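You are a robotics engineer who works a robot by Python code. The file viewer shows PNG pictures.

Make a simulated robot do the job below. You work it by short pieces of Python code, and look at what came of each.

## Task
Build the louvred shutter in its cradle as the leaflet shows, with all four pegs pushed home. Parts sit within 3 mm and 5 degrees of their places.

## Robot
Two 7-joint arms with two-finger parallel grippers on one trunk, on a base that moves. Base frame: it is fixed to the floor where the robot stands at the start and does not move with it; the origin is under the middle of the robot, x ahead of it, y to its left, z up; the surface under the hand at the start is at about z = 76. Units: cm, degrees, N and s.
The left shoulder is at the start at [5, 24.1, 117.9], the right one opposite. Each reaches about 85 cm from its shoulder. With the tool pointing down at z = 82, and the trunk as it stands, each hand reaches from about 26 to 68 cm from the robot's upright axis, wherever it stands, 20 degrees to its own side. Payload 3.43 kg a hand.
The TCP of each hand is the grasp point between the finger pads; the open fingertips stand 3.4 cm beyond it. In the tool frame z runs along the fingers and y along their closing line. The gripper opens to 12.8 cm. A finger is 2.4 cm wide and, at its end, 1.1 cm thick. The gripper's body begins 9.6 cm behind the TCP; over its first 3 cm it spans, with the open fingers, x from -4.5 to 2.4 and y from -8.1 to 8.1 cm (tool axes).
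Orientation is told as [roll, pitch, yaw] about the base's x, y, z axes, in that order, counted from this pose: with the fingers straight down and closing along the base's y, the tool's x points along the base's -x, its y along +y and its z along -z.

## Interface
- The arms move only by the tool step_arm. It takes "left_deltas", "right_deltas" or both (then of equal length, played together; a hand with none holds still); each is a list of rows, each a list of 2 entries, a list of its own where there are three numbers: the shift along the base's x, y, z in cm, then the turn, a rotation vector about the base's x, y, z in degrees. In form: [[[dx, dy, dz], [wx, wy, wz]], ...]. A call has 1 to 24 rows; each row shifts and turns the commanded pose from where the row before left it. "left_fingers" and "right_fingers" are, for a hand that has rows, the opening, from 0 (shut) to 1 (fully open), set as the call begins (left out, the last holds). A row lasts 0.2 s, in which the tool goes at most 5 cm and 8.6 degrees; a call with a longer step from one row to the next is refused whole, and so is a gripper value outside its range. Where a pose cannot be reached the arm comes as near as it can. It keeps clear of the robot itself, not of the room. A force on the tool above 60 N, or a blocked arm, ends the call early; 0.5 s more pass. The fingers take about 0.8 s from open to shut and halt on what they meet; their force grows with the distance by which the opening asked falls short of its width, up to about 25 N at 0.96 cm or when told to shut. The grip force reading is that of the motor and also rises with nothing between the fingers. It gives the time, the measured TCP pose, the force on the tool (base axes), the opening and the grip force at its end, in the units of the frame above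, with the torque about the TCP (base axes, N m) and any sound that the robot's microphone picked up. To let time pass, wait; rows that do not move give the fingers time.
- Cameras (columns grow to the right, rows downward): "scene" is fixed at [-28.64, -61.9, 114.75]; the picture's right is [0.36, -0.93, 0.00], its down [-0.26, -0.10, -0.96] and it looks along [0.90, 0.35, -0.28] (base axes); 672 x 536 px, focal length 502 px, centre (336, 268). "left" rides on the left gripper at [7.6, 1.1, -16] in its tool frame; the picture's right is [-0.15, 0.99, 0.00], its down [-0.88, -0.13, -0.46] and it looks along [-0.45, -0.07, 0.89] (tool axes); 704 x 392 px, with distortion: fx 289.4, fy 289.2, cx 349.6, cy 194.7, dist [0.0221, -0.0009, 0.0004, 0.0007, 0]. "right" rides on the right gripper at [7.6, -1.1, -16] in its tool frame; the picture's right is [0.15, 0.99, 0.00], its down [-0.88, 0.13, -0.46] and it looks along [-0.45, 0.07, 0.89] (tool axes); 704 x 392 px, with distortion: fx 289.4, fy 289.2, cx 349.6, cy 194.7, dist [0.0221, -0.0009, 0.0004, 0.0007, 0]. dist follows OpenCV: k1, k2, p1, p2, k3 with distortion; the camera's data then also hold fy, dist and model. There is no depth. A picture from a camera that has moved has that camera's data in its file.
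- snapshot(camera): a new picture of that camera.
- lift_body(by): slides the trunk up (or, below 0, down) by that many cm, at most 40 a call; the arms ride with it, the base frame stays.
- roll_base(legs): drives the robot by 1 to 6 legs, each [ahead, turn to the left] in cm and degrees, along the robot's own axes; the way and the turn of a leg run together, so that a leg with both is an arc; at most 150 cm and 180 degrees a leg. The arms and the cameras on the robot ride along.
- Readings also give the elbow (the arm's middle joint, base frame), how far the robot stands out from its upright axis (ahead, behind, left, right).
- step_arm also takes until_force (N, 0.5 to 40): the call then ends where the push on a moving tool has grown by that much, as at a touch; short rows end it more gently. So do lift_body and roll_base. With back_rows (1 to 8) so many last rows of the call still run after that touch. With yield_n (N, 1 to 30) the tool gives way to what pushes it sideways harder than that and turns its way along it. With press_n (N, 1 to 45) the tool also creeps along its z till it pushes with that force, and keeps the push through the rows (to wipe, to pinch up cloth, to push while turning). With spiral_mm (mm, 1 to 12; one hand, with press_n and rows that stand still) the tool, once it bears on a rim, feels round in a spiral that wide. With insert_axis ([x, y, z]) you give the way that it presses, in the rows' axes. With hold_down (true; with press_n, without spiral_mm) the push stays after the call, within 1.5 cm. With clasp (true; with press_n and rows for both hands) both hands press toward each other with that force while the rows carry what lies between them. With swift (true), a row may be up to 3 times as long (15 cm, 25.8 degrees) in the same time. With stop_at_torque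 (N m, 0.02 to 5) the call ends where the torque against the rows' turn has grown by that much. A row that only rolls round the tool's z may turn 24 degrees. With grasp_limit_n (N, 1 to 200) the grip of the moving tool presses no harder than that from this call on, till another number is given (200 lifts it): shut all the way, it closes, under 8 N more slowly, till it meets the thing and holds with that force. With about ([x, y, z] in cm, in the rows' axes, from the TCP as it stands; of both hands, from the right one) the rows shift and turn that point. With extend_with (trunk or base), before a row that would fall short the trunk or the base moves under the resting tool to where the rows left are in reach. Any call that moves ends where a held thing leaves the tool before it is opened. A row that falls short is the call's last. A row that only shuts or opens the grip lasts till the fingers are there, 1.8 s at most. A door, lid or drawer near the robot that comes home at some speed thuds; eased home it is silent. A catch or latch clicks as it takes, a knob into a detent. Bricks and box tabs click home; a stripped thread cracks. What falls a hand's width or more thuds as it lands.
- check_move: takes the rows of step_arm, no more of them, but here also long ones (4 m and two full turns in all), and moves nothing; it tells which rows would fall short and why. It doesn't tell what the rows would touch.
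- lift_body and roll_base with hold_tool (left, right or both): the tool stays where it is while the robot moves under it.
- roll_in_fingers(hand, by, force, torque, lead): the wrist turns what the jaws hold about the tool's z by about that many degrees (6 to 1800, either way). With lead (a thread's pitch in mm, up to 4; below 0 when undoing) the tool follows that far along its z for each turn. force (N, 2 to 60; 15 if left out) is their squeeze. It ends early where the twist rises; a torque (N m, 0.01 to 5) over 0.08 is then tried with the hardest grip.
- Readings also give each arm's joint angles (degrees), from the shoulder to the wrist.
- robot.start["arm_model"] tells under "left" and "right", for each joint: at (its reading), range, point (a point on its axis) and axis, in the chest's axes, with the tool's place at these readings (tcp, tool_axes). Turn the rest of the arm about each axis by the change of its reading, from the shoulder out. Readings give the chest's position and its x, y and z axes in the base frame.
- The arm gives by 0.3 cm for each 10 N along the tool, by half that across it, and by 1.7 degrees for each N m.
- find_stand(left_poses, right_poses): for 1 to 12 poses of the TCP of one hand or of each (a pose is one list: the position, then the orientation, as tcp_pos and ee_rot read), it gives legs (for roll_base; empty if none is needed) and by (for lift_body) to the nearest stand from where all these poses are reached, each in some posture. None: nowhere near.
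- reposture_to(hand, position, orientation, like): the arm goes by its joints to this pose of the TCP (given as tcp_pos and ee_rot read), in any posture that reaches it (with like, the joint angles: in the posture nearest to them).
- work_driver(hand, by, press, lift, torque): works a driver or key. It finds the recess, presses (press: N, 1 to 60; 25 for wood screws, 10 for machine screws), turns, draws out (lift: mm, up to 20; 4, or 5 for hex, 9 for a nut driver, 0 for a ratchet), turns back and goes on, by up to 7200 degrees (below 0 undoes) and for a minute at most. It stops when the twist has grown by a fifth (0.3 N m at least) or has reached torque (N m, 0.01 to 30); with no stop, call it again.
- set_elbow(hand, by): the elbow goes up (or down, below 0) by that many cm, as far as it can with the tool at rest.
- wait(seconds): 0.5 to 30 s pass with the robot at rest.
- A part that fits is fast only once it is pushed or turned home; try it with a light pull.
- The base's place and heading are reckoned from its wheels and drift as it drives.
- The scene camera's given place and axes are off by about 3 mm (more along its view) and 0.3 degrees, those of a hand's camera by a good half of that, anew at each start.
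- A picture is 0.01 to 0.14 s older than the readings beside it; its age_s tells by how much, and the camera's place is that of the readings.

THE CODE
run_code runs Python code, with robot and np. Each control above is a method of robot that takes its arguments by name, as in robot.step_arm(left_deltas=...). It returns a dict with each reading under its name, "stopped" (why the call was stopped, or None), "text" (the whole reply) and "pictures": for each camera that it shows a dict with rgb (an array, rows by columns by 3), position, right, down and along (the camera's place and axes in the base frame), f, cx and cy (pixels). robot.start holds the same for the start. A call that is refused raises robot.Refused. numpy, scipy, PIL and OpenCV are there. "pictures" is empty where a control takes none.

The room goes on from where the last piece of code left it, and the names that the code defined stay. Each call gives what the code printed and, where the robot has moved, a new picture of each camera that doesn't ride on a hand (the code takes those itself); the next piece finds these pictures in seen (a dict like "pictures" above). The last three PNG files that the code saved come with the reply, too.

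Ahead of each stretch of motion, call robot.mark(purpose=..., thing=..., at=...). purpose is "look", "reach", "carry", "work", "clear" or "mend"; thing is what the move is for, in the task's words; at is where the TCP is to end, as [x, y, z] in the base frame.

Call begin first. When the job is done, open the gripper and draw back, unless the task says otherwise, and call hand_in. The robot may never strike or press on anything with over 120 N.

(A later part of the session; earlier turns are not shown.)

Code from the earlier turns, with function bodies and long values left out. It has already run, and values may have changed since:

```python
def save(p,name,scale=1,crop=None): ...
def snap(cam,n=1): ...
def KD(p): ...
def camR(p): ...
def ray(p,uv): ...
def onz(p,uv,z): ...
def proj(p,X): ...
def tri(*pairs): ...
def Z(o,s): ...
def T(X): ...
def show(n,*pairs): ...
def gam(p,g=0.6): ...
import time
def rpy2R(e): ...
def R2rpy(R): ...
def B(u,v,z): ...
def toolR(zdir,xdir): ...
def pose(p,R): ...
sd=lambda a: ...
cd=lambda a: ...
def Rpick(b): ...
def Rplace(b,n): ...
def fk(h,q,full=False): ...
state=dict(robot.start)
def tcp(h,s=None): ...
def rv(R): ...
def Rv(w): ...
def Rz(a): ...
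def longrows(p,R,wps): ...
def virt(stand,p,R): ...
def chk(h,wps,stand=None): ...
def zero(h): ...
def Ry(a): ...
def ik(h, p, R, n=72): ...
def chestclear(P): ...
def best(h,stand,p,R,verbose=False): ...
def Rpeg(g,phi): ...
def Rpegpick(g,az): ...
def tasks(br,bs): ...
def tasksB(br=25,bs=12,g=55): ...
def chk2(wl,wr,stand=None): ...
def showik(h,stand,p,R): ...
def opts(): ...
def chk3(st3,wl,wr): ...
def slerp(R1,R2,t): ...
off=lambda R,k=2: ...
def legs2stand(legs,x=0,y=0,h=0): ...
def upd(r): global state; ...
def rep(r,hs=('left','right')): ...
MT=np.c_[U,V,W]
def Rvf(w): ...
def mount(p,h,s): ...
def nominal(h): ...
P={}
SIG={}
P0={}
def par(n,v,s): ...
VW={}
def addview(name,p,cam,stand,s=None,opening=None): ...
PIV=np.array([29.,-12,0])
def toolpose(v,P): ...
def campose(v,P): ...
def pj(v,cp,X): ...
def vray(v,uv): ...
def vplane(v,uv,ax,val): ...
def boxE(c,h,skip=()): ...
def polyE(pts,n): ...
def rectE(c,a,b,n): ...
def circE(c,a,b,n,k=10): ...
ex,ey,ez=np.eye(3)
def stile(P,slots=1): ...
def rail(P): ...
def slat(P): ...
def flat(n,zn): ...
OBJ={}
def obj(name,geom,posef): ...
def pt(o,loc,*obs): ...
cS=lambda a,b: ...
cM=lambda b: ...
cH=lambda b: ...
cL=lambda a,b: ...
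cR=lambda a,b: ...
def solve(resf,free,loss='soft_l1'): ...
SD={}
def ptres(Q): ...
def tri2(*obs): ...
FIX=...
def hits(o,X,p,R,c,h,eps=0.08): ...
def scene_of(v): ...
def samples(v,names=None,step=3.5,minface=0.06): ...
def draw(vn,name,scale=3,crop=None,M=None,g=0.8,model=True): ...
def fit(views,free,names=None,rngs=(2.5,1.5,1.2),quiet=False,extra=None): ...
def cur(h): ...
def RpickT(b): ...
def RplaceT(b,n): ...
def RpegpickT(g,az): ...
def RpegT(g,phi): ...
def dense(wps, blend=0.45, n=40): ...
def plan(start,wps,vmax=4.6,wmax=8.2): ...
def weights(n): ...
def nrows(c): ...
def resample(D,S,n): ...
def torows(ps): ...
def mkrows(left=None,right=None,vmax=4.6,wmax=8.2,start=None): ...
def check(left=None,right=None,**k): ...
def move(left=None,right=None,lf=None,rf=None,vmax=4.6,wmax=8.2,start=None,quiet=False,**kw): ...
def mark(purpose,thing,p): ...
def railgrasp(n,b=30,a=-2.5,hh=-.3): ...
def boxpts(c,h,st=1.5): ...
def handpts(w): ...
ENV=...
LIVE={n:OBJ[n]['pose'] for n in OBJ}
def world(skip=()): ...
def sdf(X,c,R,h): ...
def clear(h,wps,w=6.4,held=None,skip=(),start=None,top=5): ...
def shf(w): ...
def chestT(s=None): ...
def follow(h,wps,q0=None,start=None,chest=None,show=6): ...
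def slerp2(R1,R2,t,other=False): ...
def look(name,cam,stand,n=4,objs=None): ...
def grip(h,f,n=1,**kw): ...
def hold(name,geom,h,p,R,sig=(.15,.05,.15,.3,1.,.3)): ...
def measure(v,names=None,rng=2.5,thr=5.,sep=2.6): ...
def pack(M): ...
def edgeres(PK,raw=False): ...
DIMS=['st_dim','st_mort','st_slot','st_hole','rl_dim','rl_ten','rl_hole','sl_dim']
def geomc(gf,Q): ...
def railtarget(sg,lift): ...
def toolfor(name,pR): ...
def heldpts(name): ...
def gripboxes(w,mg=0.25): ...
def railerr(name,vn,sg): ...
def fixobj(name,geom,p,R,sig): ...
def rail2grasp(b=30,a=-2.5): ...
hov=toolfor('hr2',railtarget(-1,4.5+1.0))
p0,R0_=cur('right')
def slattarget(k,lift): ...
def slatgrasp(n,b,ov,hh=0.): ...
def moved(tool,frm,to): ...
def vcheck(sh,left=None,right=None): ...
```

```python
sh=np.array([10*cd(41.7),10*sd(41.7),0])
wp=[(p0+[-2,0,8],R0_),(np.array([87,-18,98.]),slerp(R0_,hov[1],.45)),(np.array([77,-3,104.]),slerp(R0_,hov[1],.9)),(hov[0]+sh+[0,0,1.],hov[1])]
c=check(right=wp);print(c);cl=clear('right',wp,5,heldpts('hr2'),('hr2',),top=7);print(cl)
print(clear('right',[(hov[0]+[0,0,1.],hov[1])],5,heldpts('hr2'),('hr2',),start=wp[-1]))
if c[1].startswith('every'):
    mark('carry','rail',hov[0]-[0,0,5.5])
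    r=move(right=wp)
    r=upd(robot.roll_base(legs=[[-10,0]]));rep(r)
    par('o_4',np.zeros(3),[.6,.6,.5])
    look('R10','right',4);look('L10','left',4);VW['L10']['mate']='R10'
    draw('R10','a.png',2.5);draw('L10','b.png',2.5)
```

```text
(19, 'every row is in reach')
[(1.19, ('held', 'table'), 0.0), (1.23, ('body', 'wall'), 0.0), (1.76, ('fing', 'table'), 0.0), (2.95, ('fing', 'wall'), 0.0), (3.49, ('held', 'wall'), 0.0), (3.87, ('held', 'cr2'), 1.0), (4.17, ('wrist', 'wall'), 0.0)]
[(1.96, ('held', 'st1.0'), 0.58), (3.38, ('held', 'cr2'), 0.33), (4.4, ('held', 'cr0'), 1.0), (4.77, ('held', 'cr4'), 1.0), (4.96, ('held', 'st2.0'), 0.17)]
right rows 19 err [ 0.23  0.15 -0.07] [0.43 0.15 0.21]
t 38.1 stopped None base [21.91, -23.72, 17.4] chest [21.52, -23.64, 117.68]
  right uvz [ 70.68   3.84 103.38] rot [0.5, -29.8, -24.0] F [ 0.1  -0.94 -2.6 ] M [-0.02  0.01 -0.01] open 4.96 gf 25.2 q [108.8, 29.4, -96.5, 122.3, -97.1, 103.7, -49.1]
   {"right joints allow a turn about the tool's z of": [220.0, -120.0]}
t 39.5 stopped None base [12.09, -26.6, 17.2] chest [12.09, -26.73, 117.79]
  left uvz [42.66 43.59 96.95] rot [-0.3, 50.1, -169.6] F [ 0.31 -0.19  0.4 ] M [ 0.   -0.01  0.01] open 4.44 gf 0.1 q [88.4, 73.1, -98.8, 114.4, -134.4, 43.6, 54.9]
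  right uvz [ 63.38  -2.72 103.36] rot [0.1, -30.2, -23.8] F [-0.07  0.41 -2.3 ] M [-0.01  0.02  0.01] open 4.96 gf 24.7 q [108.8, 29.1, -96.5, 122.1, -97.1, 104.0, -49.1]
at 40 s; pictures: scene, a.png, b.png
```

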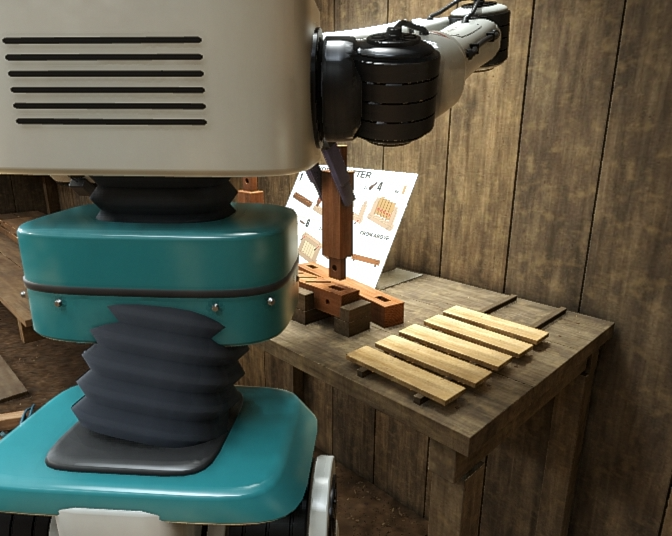

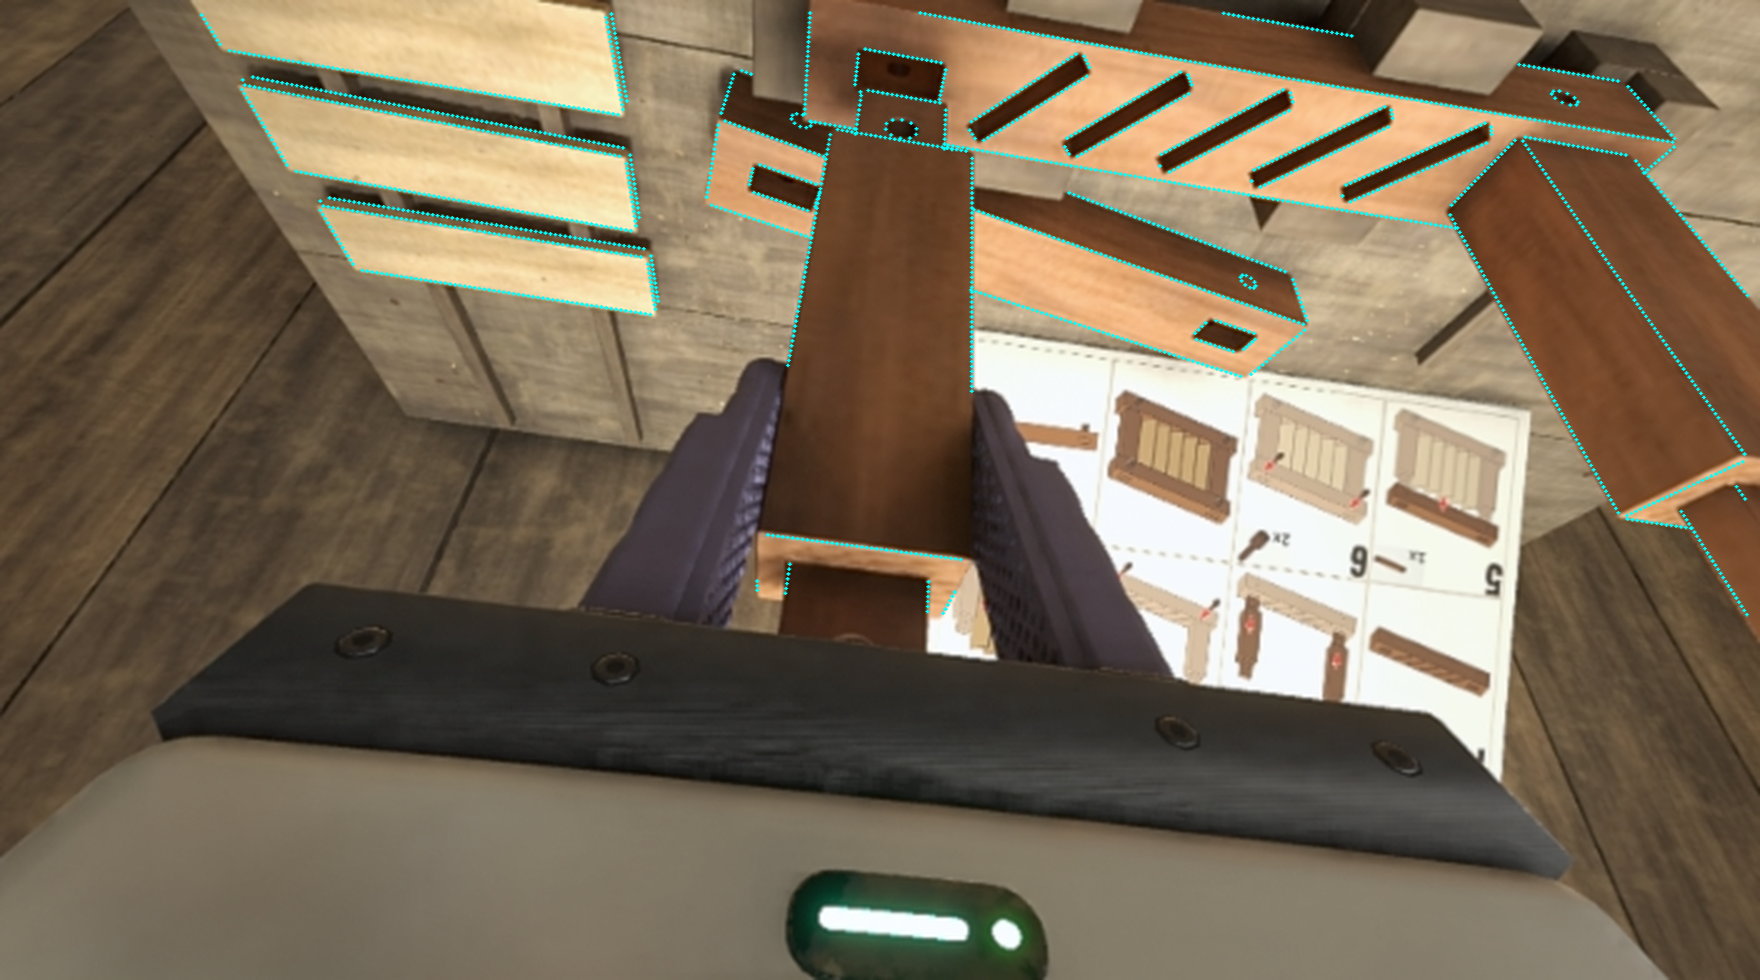

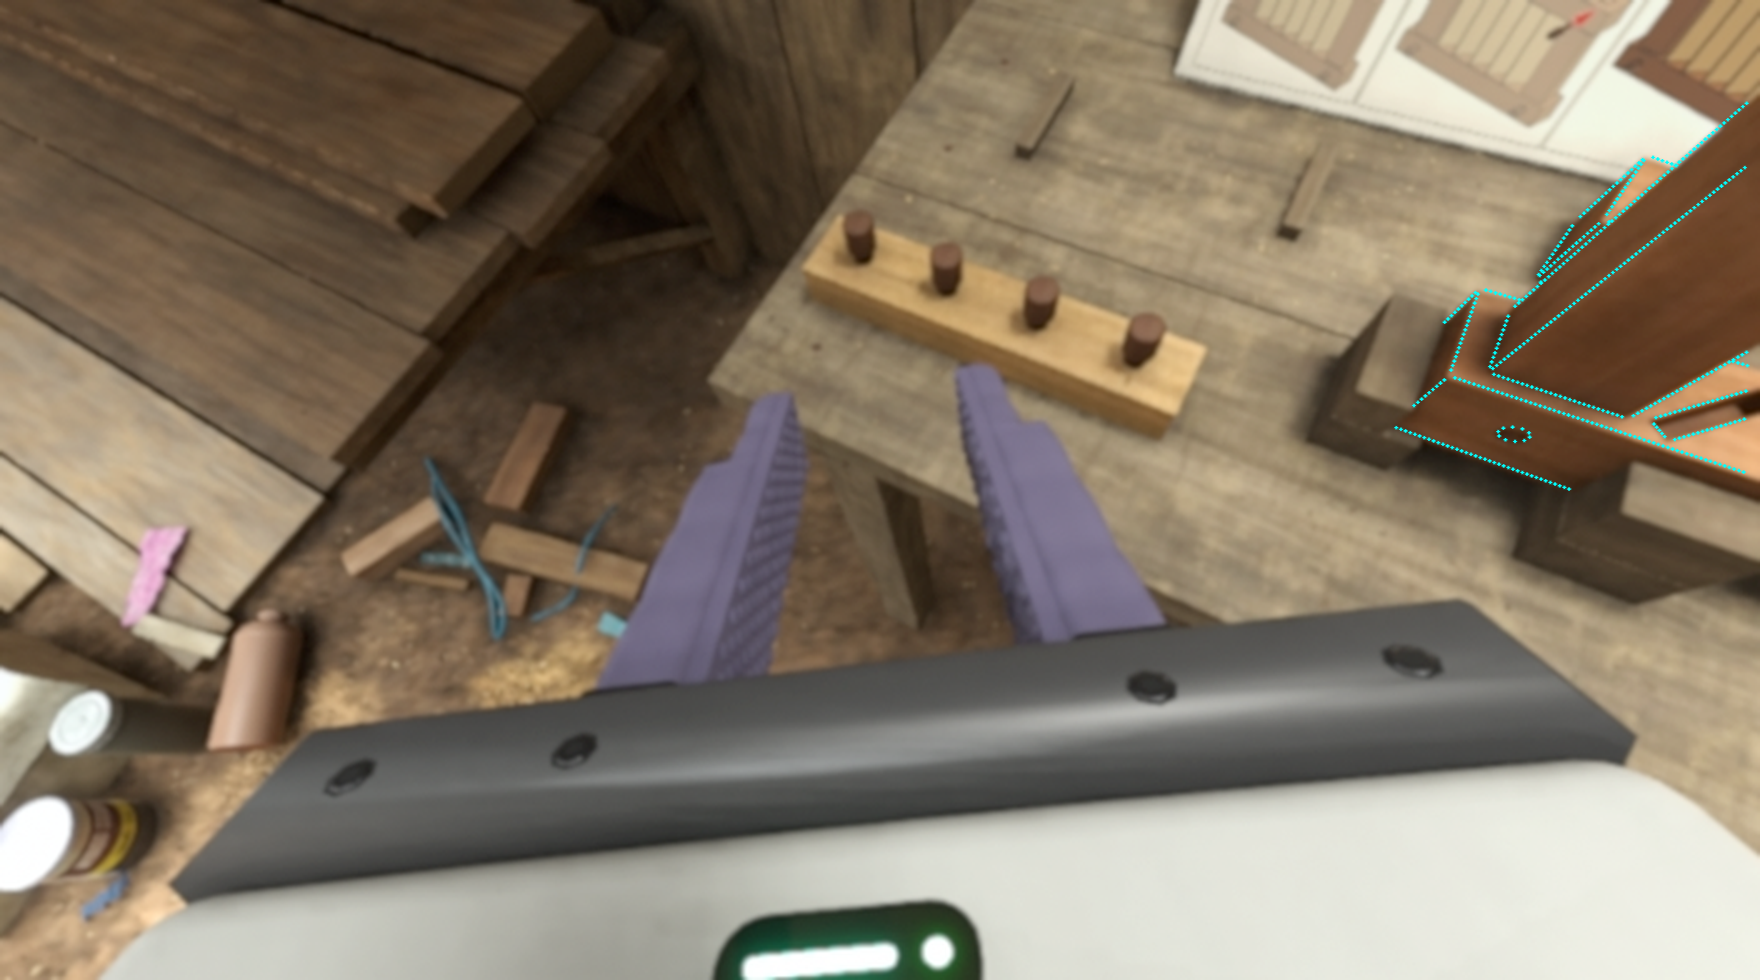

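```python
STAND=4
def cur(h):
    p,R=tcp(h);p=MT.T@p;R=MT.T@R;o=P['o_%d'%STAND];Ro=Rvf([0,0,o[2]])
    return PIV+Ro@(p-PIV)+np.array([o[0],o[1],0]),Ro@R
def torows(ps):
    M_=MT@Rvf([0,0,-P['o_%d'%STAND][2]])
    return [[(M_@(b[0]-a[0])).tolist(),(M_@rv(b[1]@a[1].T)).tolist()] for a,b in zip(ps,ps[1:])]
def look(name,cam,n=4,objs=None):
    p=snap(cam,n);v=addview(name,p,cam,STAND,state);v['objs']=list(objs or LIVE);return v
v=look('S10','scene');v['mate']='R10';v['occ']=[(np.array([21.9,-19.3,100]),Rvf([0,0,41.7]),np.zeros(3),np.array([12,17,40]))]+[(*toolpose(VW['R10'],P),c,h) for c,h in gripboxes(5)]
M=fit(['R10','L10','S10'],['n_R10','n_L10','o_4','h_hr2','f_railL'],rngs=(2.5,1.5),quiet=True)
# drop the oldest hand views (their information on sizes stays as priors), refit the rest together
def refit(views,extra=(),rngs=(1.3,),show=()):
    fr=['n_'+n for n in views if n[0]!='S']+['m_left','m_right','m_scene']+list(extra)
    M=fit(views,fr,rngs=rngs,quiet=True)
    for n in show: print(' ',n,np.round(P[n],3),SD[n])
    return M
for k in('R7','L7'): VW[k]['objs']=[o for o in VW[k]['objs'] if o!='hr1']
free=[n for n in P if n not in('o_3',)]
t0=time.time();M=fit(list(VW),free,rngs=(1.3,),quiet=True);print(time.time()-t0)
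for n in ['st1','z_st1','m_left','m_right','h_hr2','o_4','n_R10','n_L10','f_railL','st_mort','rl_ten','st_slot','sl_dim','rl_dim','st_dim','st_hole']: print(n,np.round(P[n],3),SD[n])
print(railerr('hr2','R10',-1))
draw('S10','a.png',7,(280,140,420,340));draw('R10','b.png',7,(270,0,460,130),g=.6,model=False)
```

```text
45.36436414718628
st1 [64.48 10.78  0.24] [0.02 0.02 0.02]
z_st1 [83.5] [0.03]
m_left [ 0.02 -0.16  0.06  0.07  0.06 -0.09] [0.03 0.02 0.04 0.03 0.02 0.03]
m_right [ 0.02  0.07 -0.1  -0.14  0.04 -0.04] [0.02 0.02 0.04 0.02 0.02 0.02]
h_hr2 [ 0.02  0.04 -0.12 -0.12 -0.13 -0.16] [0.02 0.02 0.04 0.1  0.06 0.14]
o_4 [ 0.04 -0.   -0.02] [0.04 0.04 0.04]
n_R10 [-0.01  0.01  0.01  0.06  0.03 -0.  ] [0.03 0.03 0.02 0.02 0.03 0.04]
n_L10 [ 0.01 -0.01  0.02  0.04 -0.03  0.  ] [0.03 0.03 0.03 0.04 0.04 0.04]
f_railL [-0.03  0.03  0.    0.16  0.18 -0.23] [0.02 0.02 0.03 0.07 0.06 0.15]
st_mort [27.37  3.53  1.69] [0.01 0.01 0.01]
rl_ten [3.31 4.54 1.47] [0.   0.01 0.01]
st_slot [ 4.19  5.14  1.02 44.98] [0.   0.01 0.   0.07]
sl_dim [ 4.92 19.41  0.79] [0.   0.01 0.  ]
rl_dim [ 4.9  15.89  3.48] [0.   0.01 0.01]
st_dim [ 4.94 34.91  4.54] [0.   0.01 0.01]
st_hole [2.22 0.53] [0.01 0.  ]
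(array([0.39, 0.27, 6.46]), array([ 0.19, -0.33,  0.49]), array([64.93, -2.64, 85.41]))
at 40 s; pictures: a.png, b.png
```

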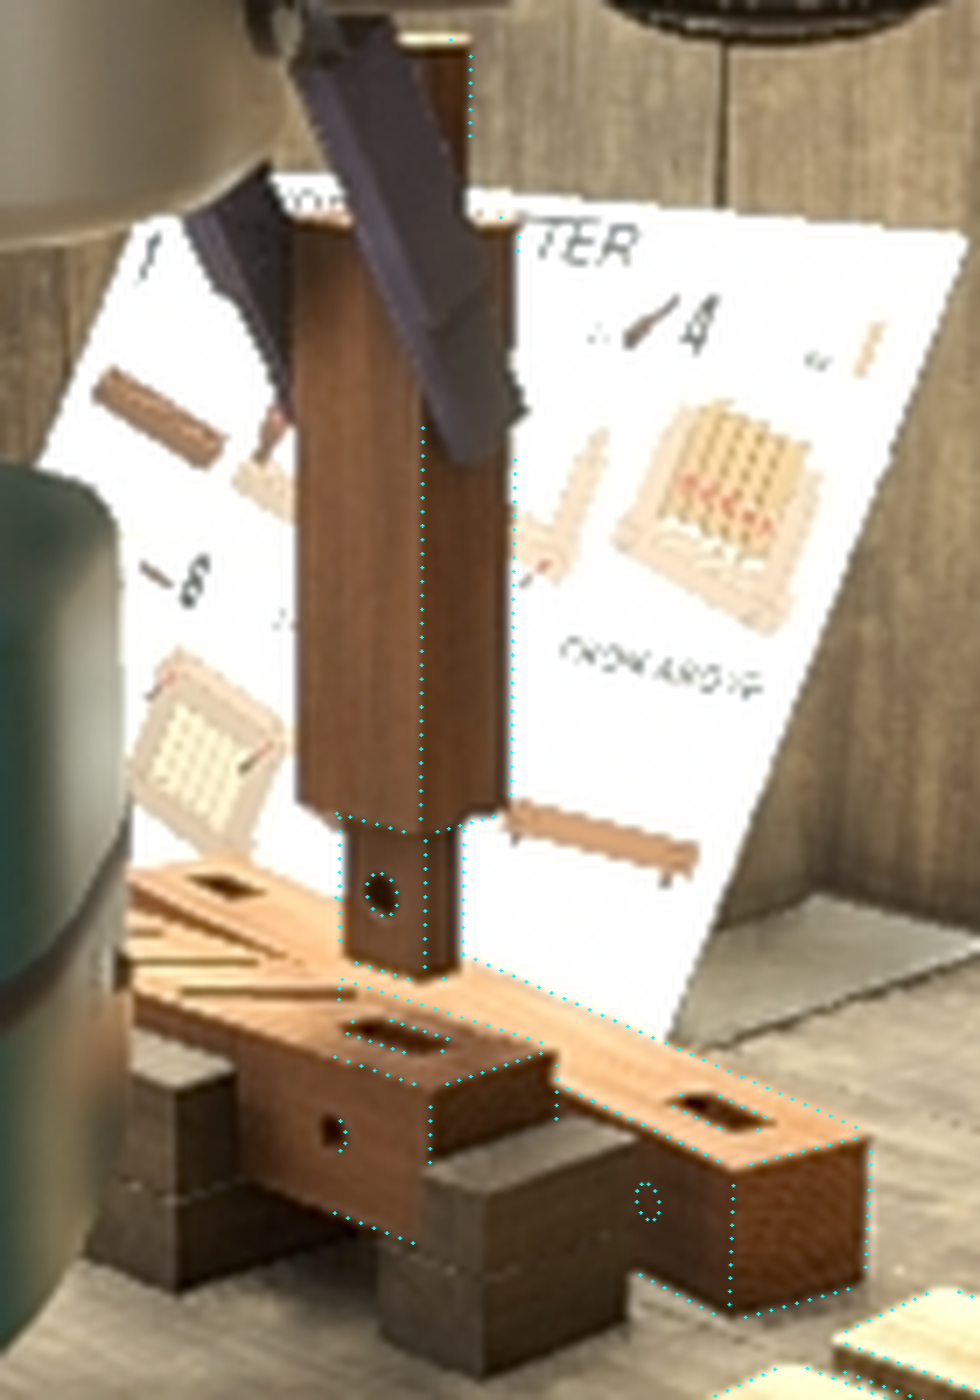

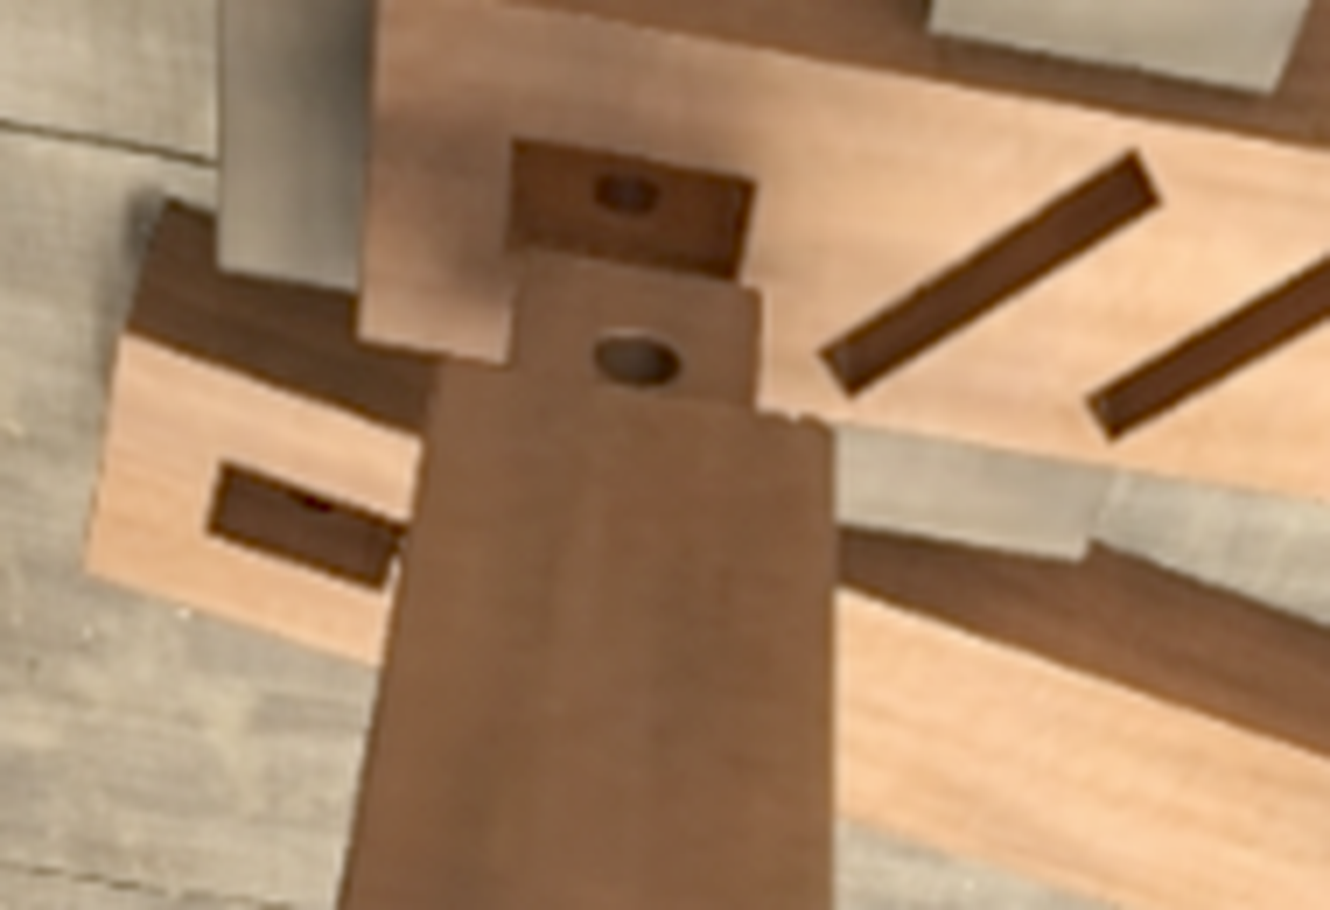

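```python
for n in DIMS+['m_left','m_right','m_scene','b_left','b_right','b_scene','st1','z_st1','st2','z_st2','o_4','z_sl']+['sl%d'%i for i in range(5)]:
    P0[n]=P[n].copy();SIG[n]=np.maximum(SD[n]*1.5,1e-3)
a=toolfor('hr2',railtarget(-1,5.0));b=toolfor('hr2',railtarget(-1,-0.3))
mark('carry','rail',b[0])
r=move(right=[a],vmax=0.8,wmax=0.6,start={'right':toolpose(VW['R10'],P)})
look('R11','right');M=fit(['R11'],['n_R11'],rngs=(2,1.3));e=railerr('hr2','R11',-1);print(e)
if np.abs(e[0][:2]).max()<0.15:
    a=toolfor('hr2',railtarget(-1,4.7))
    r=move(right=[a+(0.2,),b],vmax=0.5,wmax=0.4,start={'right':toolpose(VW['R11'],P)},until_force=10)
    look('R12','right');M=fit(['R12'],['n_R12','h_hr2'],rngs=(2,1.3));print(railerr('hr2','R12',-1))
    draw('R12','a.png',5,(250,0,560,170),g=.6)
```

```text
right rows 2 err [-0.08 -0.17  0.02] [-0.    0.17 -0.12]
t 40.4 stopped None base [12.04, -26.62, 17.2] chest [12.0, -26.68, 117.79]
  right uvz [ 62.97  -3.11 101.96] rot [-0.1, -29.6, -24.3] F [ 0.89 -0.26 -2.6 ] M [0.   0.04 0.  ] open 4.96 gf 25.1 q [110.4, 28.2, -100.9, 122.6, -96.7, 100.4, -46.9]
   {"right joints allow a turn about the tool's z of": [220.0, -120.0]}
{'R11': (1303, 0.11)}
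(array([-0.06,  0.01,  4.97]), array([-0.12,  0.08, -0.09]), array([64.47, -2.9 , 83.93]))
right rows 13 err [-0.04  0.03  0.42] [-0.09 -0.13 -0.17]
t 43.2 stopped None base [12.04, -26.62, 17.2] chest [11.92, -26.63, 117.7]
  right uvz [63.01 -2.91 97.06] rot [-0.2, -29.9, -24.3] F [-0.39 -0.84  7.1 ] M [-0.    0.03  0.  ] open 4.96 gf 24.7 q [105.0, 27.2, -105.6, 123.4, -103.9, 97.5, -43.5]
   {"right joints allow a turn about the tool's z of": [220.0, -130.0]}
{'R12': (1451, 0.1)}
  h_hr2 [0.077, 0.034, -0.237, -0.204, -0.423, -0.006] +- [0.01 0.01 0.03 0.15 0.1  0.21]
(array([-0.01, -0.02,  0.17]), array([ 0.09, -0.48, -0.21]), array([64.53, -2.93, 79.13]))
at 43 s; pictures: scene, a.png
```

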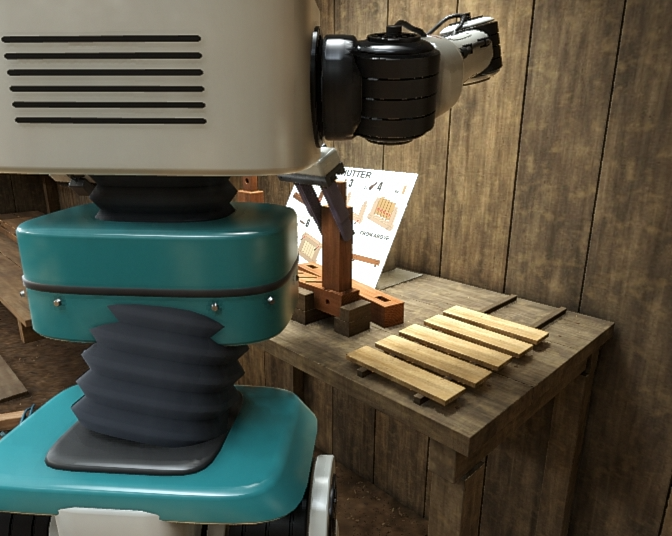

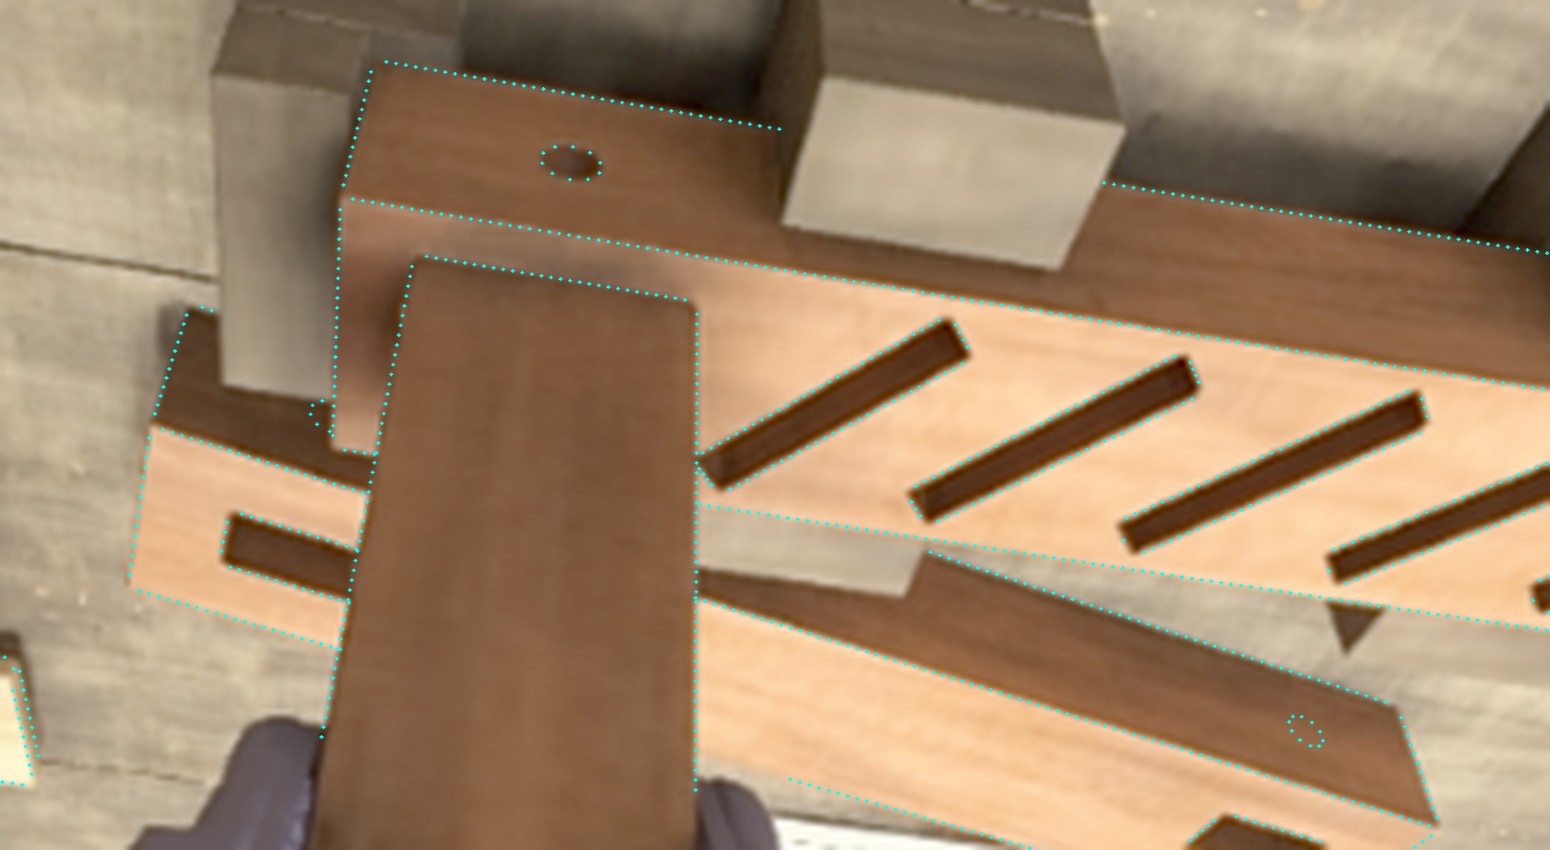

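```python
fixobj('railR',rail,*railtarget(-1,0.1),[.15,.15,.05,1.5,1.5,1.5]);del LIVE['hr2']
par('pg_dim',[.85,2.,.42,3.8],[.15,.4,.08,.6]);DIMS.append('pg_dim')
NP=24
def peg(P):
    rh,lh,rs,ls=P['pg_dim'];E=[];d=lambda k:np.array([np.cos(k*2*np.pi/NP),np.sin(k*2*np.pi/NP),0])
    for r,z0,z1 in((rh,0,lh),(rs,-ls,0)):
        for k in range(NP): E.append((d(k)*r+ez*z0,d(k)*r+ez*z1,d(k-.5),d(k+.5)))
    for r,z,s in((rh,lh,1),(rh,0,-1),(rs,-ls,-1)):
        for k in range(NP): E.append((d(k)*r*1.005+ez*z,d(k+1)*r*1.005+ez*z,ez*s,d(k+.5)))
    Bx=[(ez*(z0+z1)/2,np.array([r*a,r*b,(z1-z0)/2])) for r,z0,z1 in((rh,0,lh),(rs,-ls,0)) for a,b in((.95,.31),(.71,.71),(.31,.95))]
    return E,Bx
_samples=samples
def samples(v,names=None,step=3.5,minface=0.06):
    S_=_samples(v,names,step,0.0)
    return [s for s in S_ if ((s[7]<0 or s[1]>=2*NP) if OBJ[s[0]]['geom'] is peg else s[6]>=minface)]
def pegpose(n): return lambda Q,v=None:(np.array([Q[n][0],Q[n][1],Q['z_pg'][0]]),Rvf([Q[n][2],Q[n][3],0]))
par('z_pg',80.,.5)
for i,vv in enumerate((40.36,45.8,51.35,56.9)):
    par('pg%d'%i,[60.35,vv,0,0],[.4,.4,1,1]);obj('pg%d'%i,peg,pegpose('pg%d'%i));LIVE['pg%d'%i]=OBJ['pg%d'%i]['pose']
def block(P): h=np.array([2.2,11.4,1.5]);return boxE([0,0,0],h),[(np.zeros(3),h)]
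FIX.append((np.array([60.35,48.65,77.45]),np.array([2.2,11.3,1.5])))
PG=['pg%d'%i for i in range(4)];pv=['L2','R3','L4','L8','R6','R7','L10','S0']
for n in pv: VW[n]['objs']=VW[n]['objs']+PG
M=fit(pv,PG+['z_pg','pg_dim'],names=PG,rngs=(2.5,2,1.3))
draw('L10','a.png',9,(320,70,490,180),g=.7);draw('R7','b.png',6,(470,0,704,110),g=.7)
```

```text
{'L2': (152, 0.17), 'R3': (99, 0.11), 'L4': (82, 0.29), 'L8': (84, 0.3), 'R6': (123, 0.17), 'R7': (137, 0.14), 'L10': (147, 0.23), 'S0': (153, 0.19)}
  pg0 [60.345, 40.198, -0.742, 1.042] +- [0.01 0.01 0.22 0.21]
  pg1 [60.318, 45.662, -1.584, 0.724] +- [0.   0.01 0.25 0.19]
  pg2 [60.294, 51.149, -1.492, 0.581] +- [0.   0.01 0.27 0.18]
  pg3 [60.27, 56.646, -1.677, 1.021] +- [0.01 0.01 0.33 0.24]
  z_pg [80.146] +- [0.01]
  pg_dim [0.881, 1.908, 0.587, 3.779] +- [0.   0.01 0.   0.6 ]
at 43 s; pictures: a.png, b.png
```

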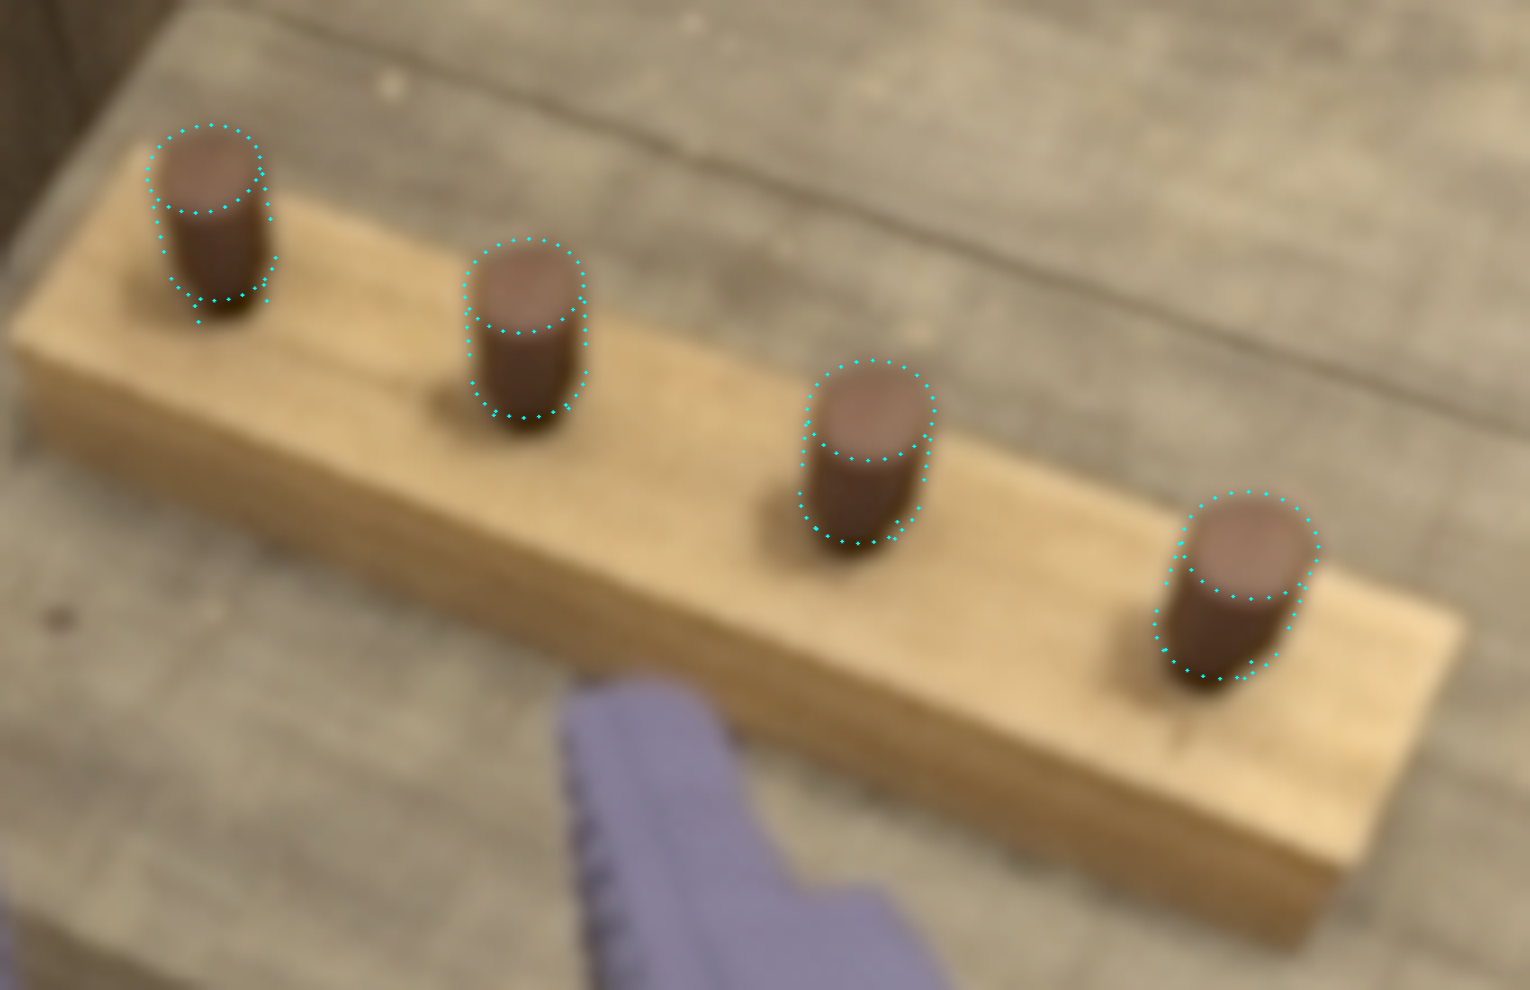

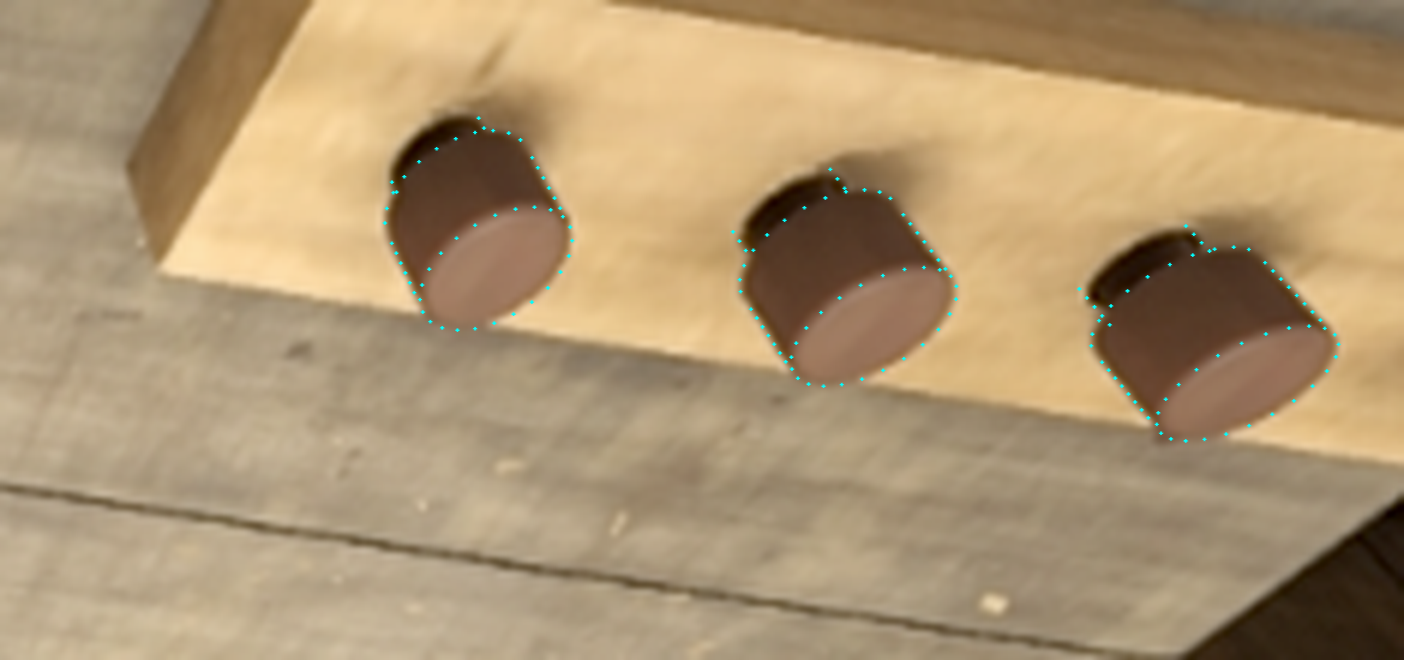

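```python
P['pg_dim'][2]=P0['pg_dim'][2]=.47;P['pg_dim'][3]=P0['pg_dim'][3]=4.05
for n in PG: P[n][:2]+=[.02,.03];P[n][2:]=0
ENV['pegblk']=(np.array([60.35,48.65,77.45]),np.eye(3),np.array([2.2,11.3,1.5]))
def pegrel(g):
    p=np.array([-sd(g),0,cd(g)]);q=np.array([cd(g),0,sd(g)]);c=np.array([-1.2,0,3.4])
    return (c@p+.27)*p+(c@q-.08)*q,p
def peggrasp(n,g,az):
    R=RpegpickT(g,az);return OBJ[n]['pose'](P)[0]-R@pegrel(g)[0],R
def hole(sg,o='st1'):
    p,R=OBJ[o]['pose'](P)
    if o=='st1': return p+R@np.array([-P['st_dim'][0]/2,sg*P['st_mort'][0]/2,-P['st_hole'][0]]),R[:,0]
def pegtool(sg,g,phi,out,o='st1'):
    c,d=hole(sg,o);R=Rvf([0,0,np.degrees(np.arctan2(d[1],d[0]))])@RpegT(g,phi);return c-out*d-R@pegrel(g)[0],R
def bestq(h,p,R,chest=None):
    c,Rc=chest or chestT();r=ik(h,Rc.T@(p-c),Rc.T@R,72)
    if r is None: return None
    q,E,Wp,m,S=r;cl=np.min([chestclear(E*(1-t)+Wp*t) for t in (0,.25,.5,.75,1)],axis=0)-5
    s=np.minimum(m,cl*4);i=np.argmax(s);return q[i].round(0),round(m[i]),round(cl[i],1)
for g_ in (40,50):
  for sg in(-1,1):
    for phi in (0,15,30,45):
        a=pegtool(sg,g_,phi,5);b=pegtool(sg,g_,phi,0)
        print(g_,sg,phi,[(x[0],x[1][1]) for x in clear('left',[b],2.8,start=a,top=3)],bestq('left',*a),bestq('left',*b)[1:])
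```

```text
40 -1 0 [(0.27, 'st1.0'), (1.27, 'cr0'), (1.33, 'cr4')] (array([ 32.,  20., -84., 122.,  -4., -71.,  53.]), 22, np.float64(0.9)) (31, np.float64(4.6))
40 -1 15 [(0.27, 'st1.0'), (0.96, 'cr0'), (1.24, 'cr4')] (array([ 33.,  26., -81., 122.,   6., -57.,  59.]), 22, np.float64(3.7)) (31, np.float64(7.4))
40 -1 30 [(0.27, 'st1.0'), (0.63, 'cr0'), (1.27, 'cr4')] (array([ 27.,  30., -73., 119.,  20., -43.,  55.]), 25, np.float64(6.3)) (34, np.float64(8.4))
40 -1 45 [(0.27, 'st1.0'), (0.59, 'cr0'), (1.18, 'railR.0')] (array([ 17.,  30., -60., 114.,  45., -34.,  36.]), 30, np.float64(7.7)) (39, np.float64(10.1))
40 1 0 [(0.27, 'st1.0'), (1.04, 'cr1'), (1.4, 'cr5')] (array([  9.,  15., -13., 107.,  38., -65., -24.]), 37, np.float64(11.3)) (46, np.float64(16.4))
40 1 15 [(0.27, 'st1.0'), (0.63, 'cr1'), (1.44, 'cr5')] (array([ 14.,  21., -15., 100.,  55., -65., -19.]), 44, np.float64(14.8)) (53, np.float64(20.6))
40 1 30 [(0.27, 'st1.0'), (0.42, 'cr1'), (1.46, 'railL.0')] (array([ 21.,  33., -27.,  91.,  80., -56., -15.]), 53, np.float64(20.6)) (62, np.float64(25.2))
40 1 45 [(0.27, 'st1.0'), (0.42, 'cr1'), (1.11, 'railL.0')] (array([ 27.,  36., -34.,  80., 101., -56., -20.]), 59, np.float64(22.1)) (54, np.float64(22.6))
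50 -1 0 [(0.27, 'st1.0'), (1.27, 'cr0'), (1.33, 'cr4')] (array([ 38.,  15., -82., 120.,  11., -81.,  51.]), 24, np.float64(3.3)) (33, np.float64(7.0))
50 -1 15 [(0.27, 'st1.0'), (0.95, 'cr0'), (1.3, 'cr4')] (array([ 35.,  22., -74., 120.,  23., -67.,  49.]), 24, np.float64(6.1)) (34, np.float64(8.9))
50 -1 30 [(0.27, 'st1.0'), (0.39, 'cr0'), (1.47, 'cr4')] (array([ 18.,  20., -53., 117.,  37., -62.,  30.]), 27, np.float64(7.2)) (37, np.float64(9.9))
50 -1 45 [(0.18, 'cr0'), (0.27, 'st1.0'), (1.18, 'railR.0')] (array([ 13.,  21., -45., 111.,  56., -56.,  20.]), 33, np.float64(8.6)) (42, np.float64(12.0))
50 1 0 [(0.27, 'st1.0'), (1.04, 'cr1'), (1.4, 'cr5')] (array([ 19.,  20., -22., 105.,  36., -75., -12.]), 39, np.float64(14.7)) (48, np.float64(19.1))
50 1 15 [(0.27, 'st1.0'), (0.71, 'cr1'), (1.4, 'cr5')] (array([ 28.,  33., -33.,  97.,  62., -65.,  -6.]), 47, np.float64(20.9)) (57, np.float64(23.8))
50 1 30 [(0.27, 'st1.0'), (0.57, 'cr1'), (1.44, 'cr5')] (array([ 40.,  41., -50.,  86.,  92., -55., -11.]), 58, np.float64(25.3)) (60, np.float64(25.9))
50 1 45 [(0.27, 'st1.0'), (0.63, 'cr1'), (1.11, 'railL.0')] (array([ 41.,  37., -48.,  73., 108., -62., -20.]), 53, np.float64(24.2)) (52, np.float64(22.6))
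at 43 s; pictures: none, as the robot has not moved
```

```python
r9=Z((150,0),3.5)
print([vplane(VW['R9'],r9(*xy),2,77.2) for xy in [(100,688),(100,735),(300,325),(300,358)]])
ENV['run1']=(np.array([77.5,-32.1,76.6]),np.eye(3),np.array([26,.6,.6]));ENV['run2']=(np.array([77.5,-20.4,76.6]),np.eye(3),np.array([26,.6,.6]))
ENV['table']=(np.array([78.3,11,74.]),np.eye(3),np.array([27.4,52.2,2.0]))
p0,R0_=cur('right');gs=slatgrasp('sl4',22,2.);preS=(gs[0]+[0,-2,3.5],gs[1])
wr=[(p0+[-.5,0,13],R0_,.25),(np.array([76,-10,108.]),slerp(R0_,gs[1],.2)),(np.array([85,-29,96.]),slerp(R0_,gs[1],.8)),preS]
gp=peggrasp('pg0',50,35);preP=(gp[0]-2*gp[1][:,2]+2*ez,gp[1])
wl=[preP]
print(check(wl,wr));print(clear('right',wr,6.2));print(clear('left',wl+[gp],3.4));q=follow('right',wr,show=5)
for oth in (False,True):
    for sg,phi in((-1,12),(1,5)):
        a=pegtool(sg,50,phi,5);b=pegtool(sg,50,phi,0)
        w=[preP,gp,(gp[0]+[0,0,6],gp[1]),(np.array([50,(gp[0][1]+a[0][1])/2+2,89.]),slerp2(gp[1],a[1],.55,oth)),a,b]
        print(oth,sg,rv(a[1]@gp[1].T),check(w,[preS]*1)[1][:200]);q=follow('left',w,show=6)
```

```text
[array([ 87.59, -30.94,  77.2 ]), array([ 87.88, -31.96,  77.2 ]), array([ 89.18, -20.07,  77.2 ]), array([ 89.4 , -21.27,  77.2 ])]
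(20, 'every row is in reach')
[(0.62, ('fing', 'railR.0'), 0.0), (1.41, ('fing', 'railR.1'), 0.14), (2.06, ('fing', 'sl3.0'), 1.0), (2.14, ('fing', 'sl4.0'), 1.0), (3.95, ('body', 'railR.1'), 0.0)]
[(0.83, ('fing', 'pg0.1'), 1.0), (0.86, ('fing', 'pg0.2'), 1.0), (1.0, ('fing', 'pg0.0'), 0.92), (1.26, ('fing', 'pg0.4'), 1.0), (1.28, ('fing', 'pg0.5'), 1.0)]
    (array([ 108.,   27., -108.,  123., -102.,   95.,  -43.]), 20, array([ 70., -25., 126.]))
    (array([ 126.,   48., -106.,  118.,  -86.,   92.,  -62.]), 23, array([ 70., -38., 130.]))
    (array([ 125.,   85., -115.,  110.,  -76.,   75.,  -77.]), 32, array([ 65., -54., 120.]))
    (array([ 130.,  104., -129.,   92.,  -56.,   70.,  -92.]), 18, array([ 59., -59., 113.]))
    (array([  60.,   82., -132.,   52.,   32.,   83., -144.]), 15, array([ 65., -54., 114.]))
False -1 [-114.68  -23.59  114.78] left hand would fall short: row 22, 23, 24 (row 22: joint 5, 7 at its end (1 is at the shoulder); short by 4.6 cm and 13.0 degrees; another posture of the arm reaches the last pose; with extend_with t
    (array([  92.,   73., -103.,  114., -134.,   43.,   56.]), 30, array([ -2.,  31., 118.]))
    (array([  69.,   39.,  -89.,   88., -152.,   47.,   67.]), 12, array([ 15.,  31., 109.]))
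    (array([  73.,   41.,  -87.,  104., -139.,   67.,  104.]), 25, array([ 15.,  32., 111.]))
    (array([  69.,   40.,  -83.,  116., -129.,   74.,  151.]), 21, array([ 15.,  31., 109.]))
    (array([  26.,   18.,  -46.,  122., -150.,   91.,  169.]), 3, array([15., 18., 91.]))
    (array([   1.,  -13.,  -37.,  111., -176.,   80.,  178.]), -12, array([17., -3., 88.]))
False 1 [-110.43  -29.84  110.55] every row is in reach
    (array([  92.,   73., -103.,  114., -134.,   43.,   56.]), 30, array([ -2.,  31., 118.]))
    (array([  67.,   40.,  -89.,   89., -155.,   47.,   68.]), 9, array([ 15.,  31., 108.]))
    (array([  75.,   44.,  -89.,   97., -135.,   58.,   98.]), 29, array([ 13.,  32., 112.]))
    (array([  77.,   49.,  -90.,  101., -121.,   57.,  130.]), 42, array([ 11.,  33., 113.]))
    (array([  62.,   49.,  -76.,  102., -117.,   54.,  166.]), 6, array([  9.,  31., 108.]))
    (array([  27.,   16.,  -25.,   93., -140.,   73.,  168.]), 4, array([16., 18., 92.]))
True -1 [-114.68  -23.59  114.78] left hand would fall short: row 8, 9, 10 (row 8: joint 5 at its end (1 is at the shoulder); short by 2.3 cm and 11.0 degrees; another posture of the arm reaches the last pose; with extend_with the rob
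    (array([  92.,   73., -103.,  114., -134.,   43.,   56.]), 30, array([ -2.,  31., 118.]))
    (array([  70.,   41.,  -89.,   92., -153.,   48.,   64.]), 11, array([ 14.,  32., 109.]))
    (array([  53.,   52.,  -80.,  114., -175.,   43.,   25.]), -11, array([  6.,  30., 106.]))
    (array([  20.,   48.,  -47.,  123., -161.,   38.,  -51.]), 3, array([ 1., 24., 98.]))
    (array([  24.,   39.,  -58.,  126., -155.,   51., -104.]), 9, array([ 6., 23., 95.]))
    (array([  45.,   15.,  -80.,  111., -154.,   65., -127.]), 10, array([22., 21., 96.]))
True 1 [-110.43  -29.84  110.55] every row is in reach
    (array([  92.,   73., -103.,  114., -134.,   43.,   56.]), 30, array([ -2.,  31., 118.]))
    (array([  70.,   41.,  -89.,   91., -152.,   48.,   63.]), 12, array([ 14.,  32., 109.]))
    (array([  62.,   54.,  -86.,  104., -166.,   34.,   21.]), -2, array([  7.,  32., 109.]))
    (array([  56.,   61.,  -80.,  106., -144.,   18.,  -53.]), 20, array([  2.,  31., 109.]))
    (array([  93.,   52., -127.,  104., -143.,    8.,  -83.]), 20, array([  9.,  33., 118.]))
    (array([ 103.,   24., -143.,   93., -138.,    7., -103.]), 4, array([ 23.,  30., 123.]))
at 43 s; pictures: scene
```

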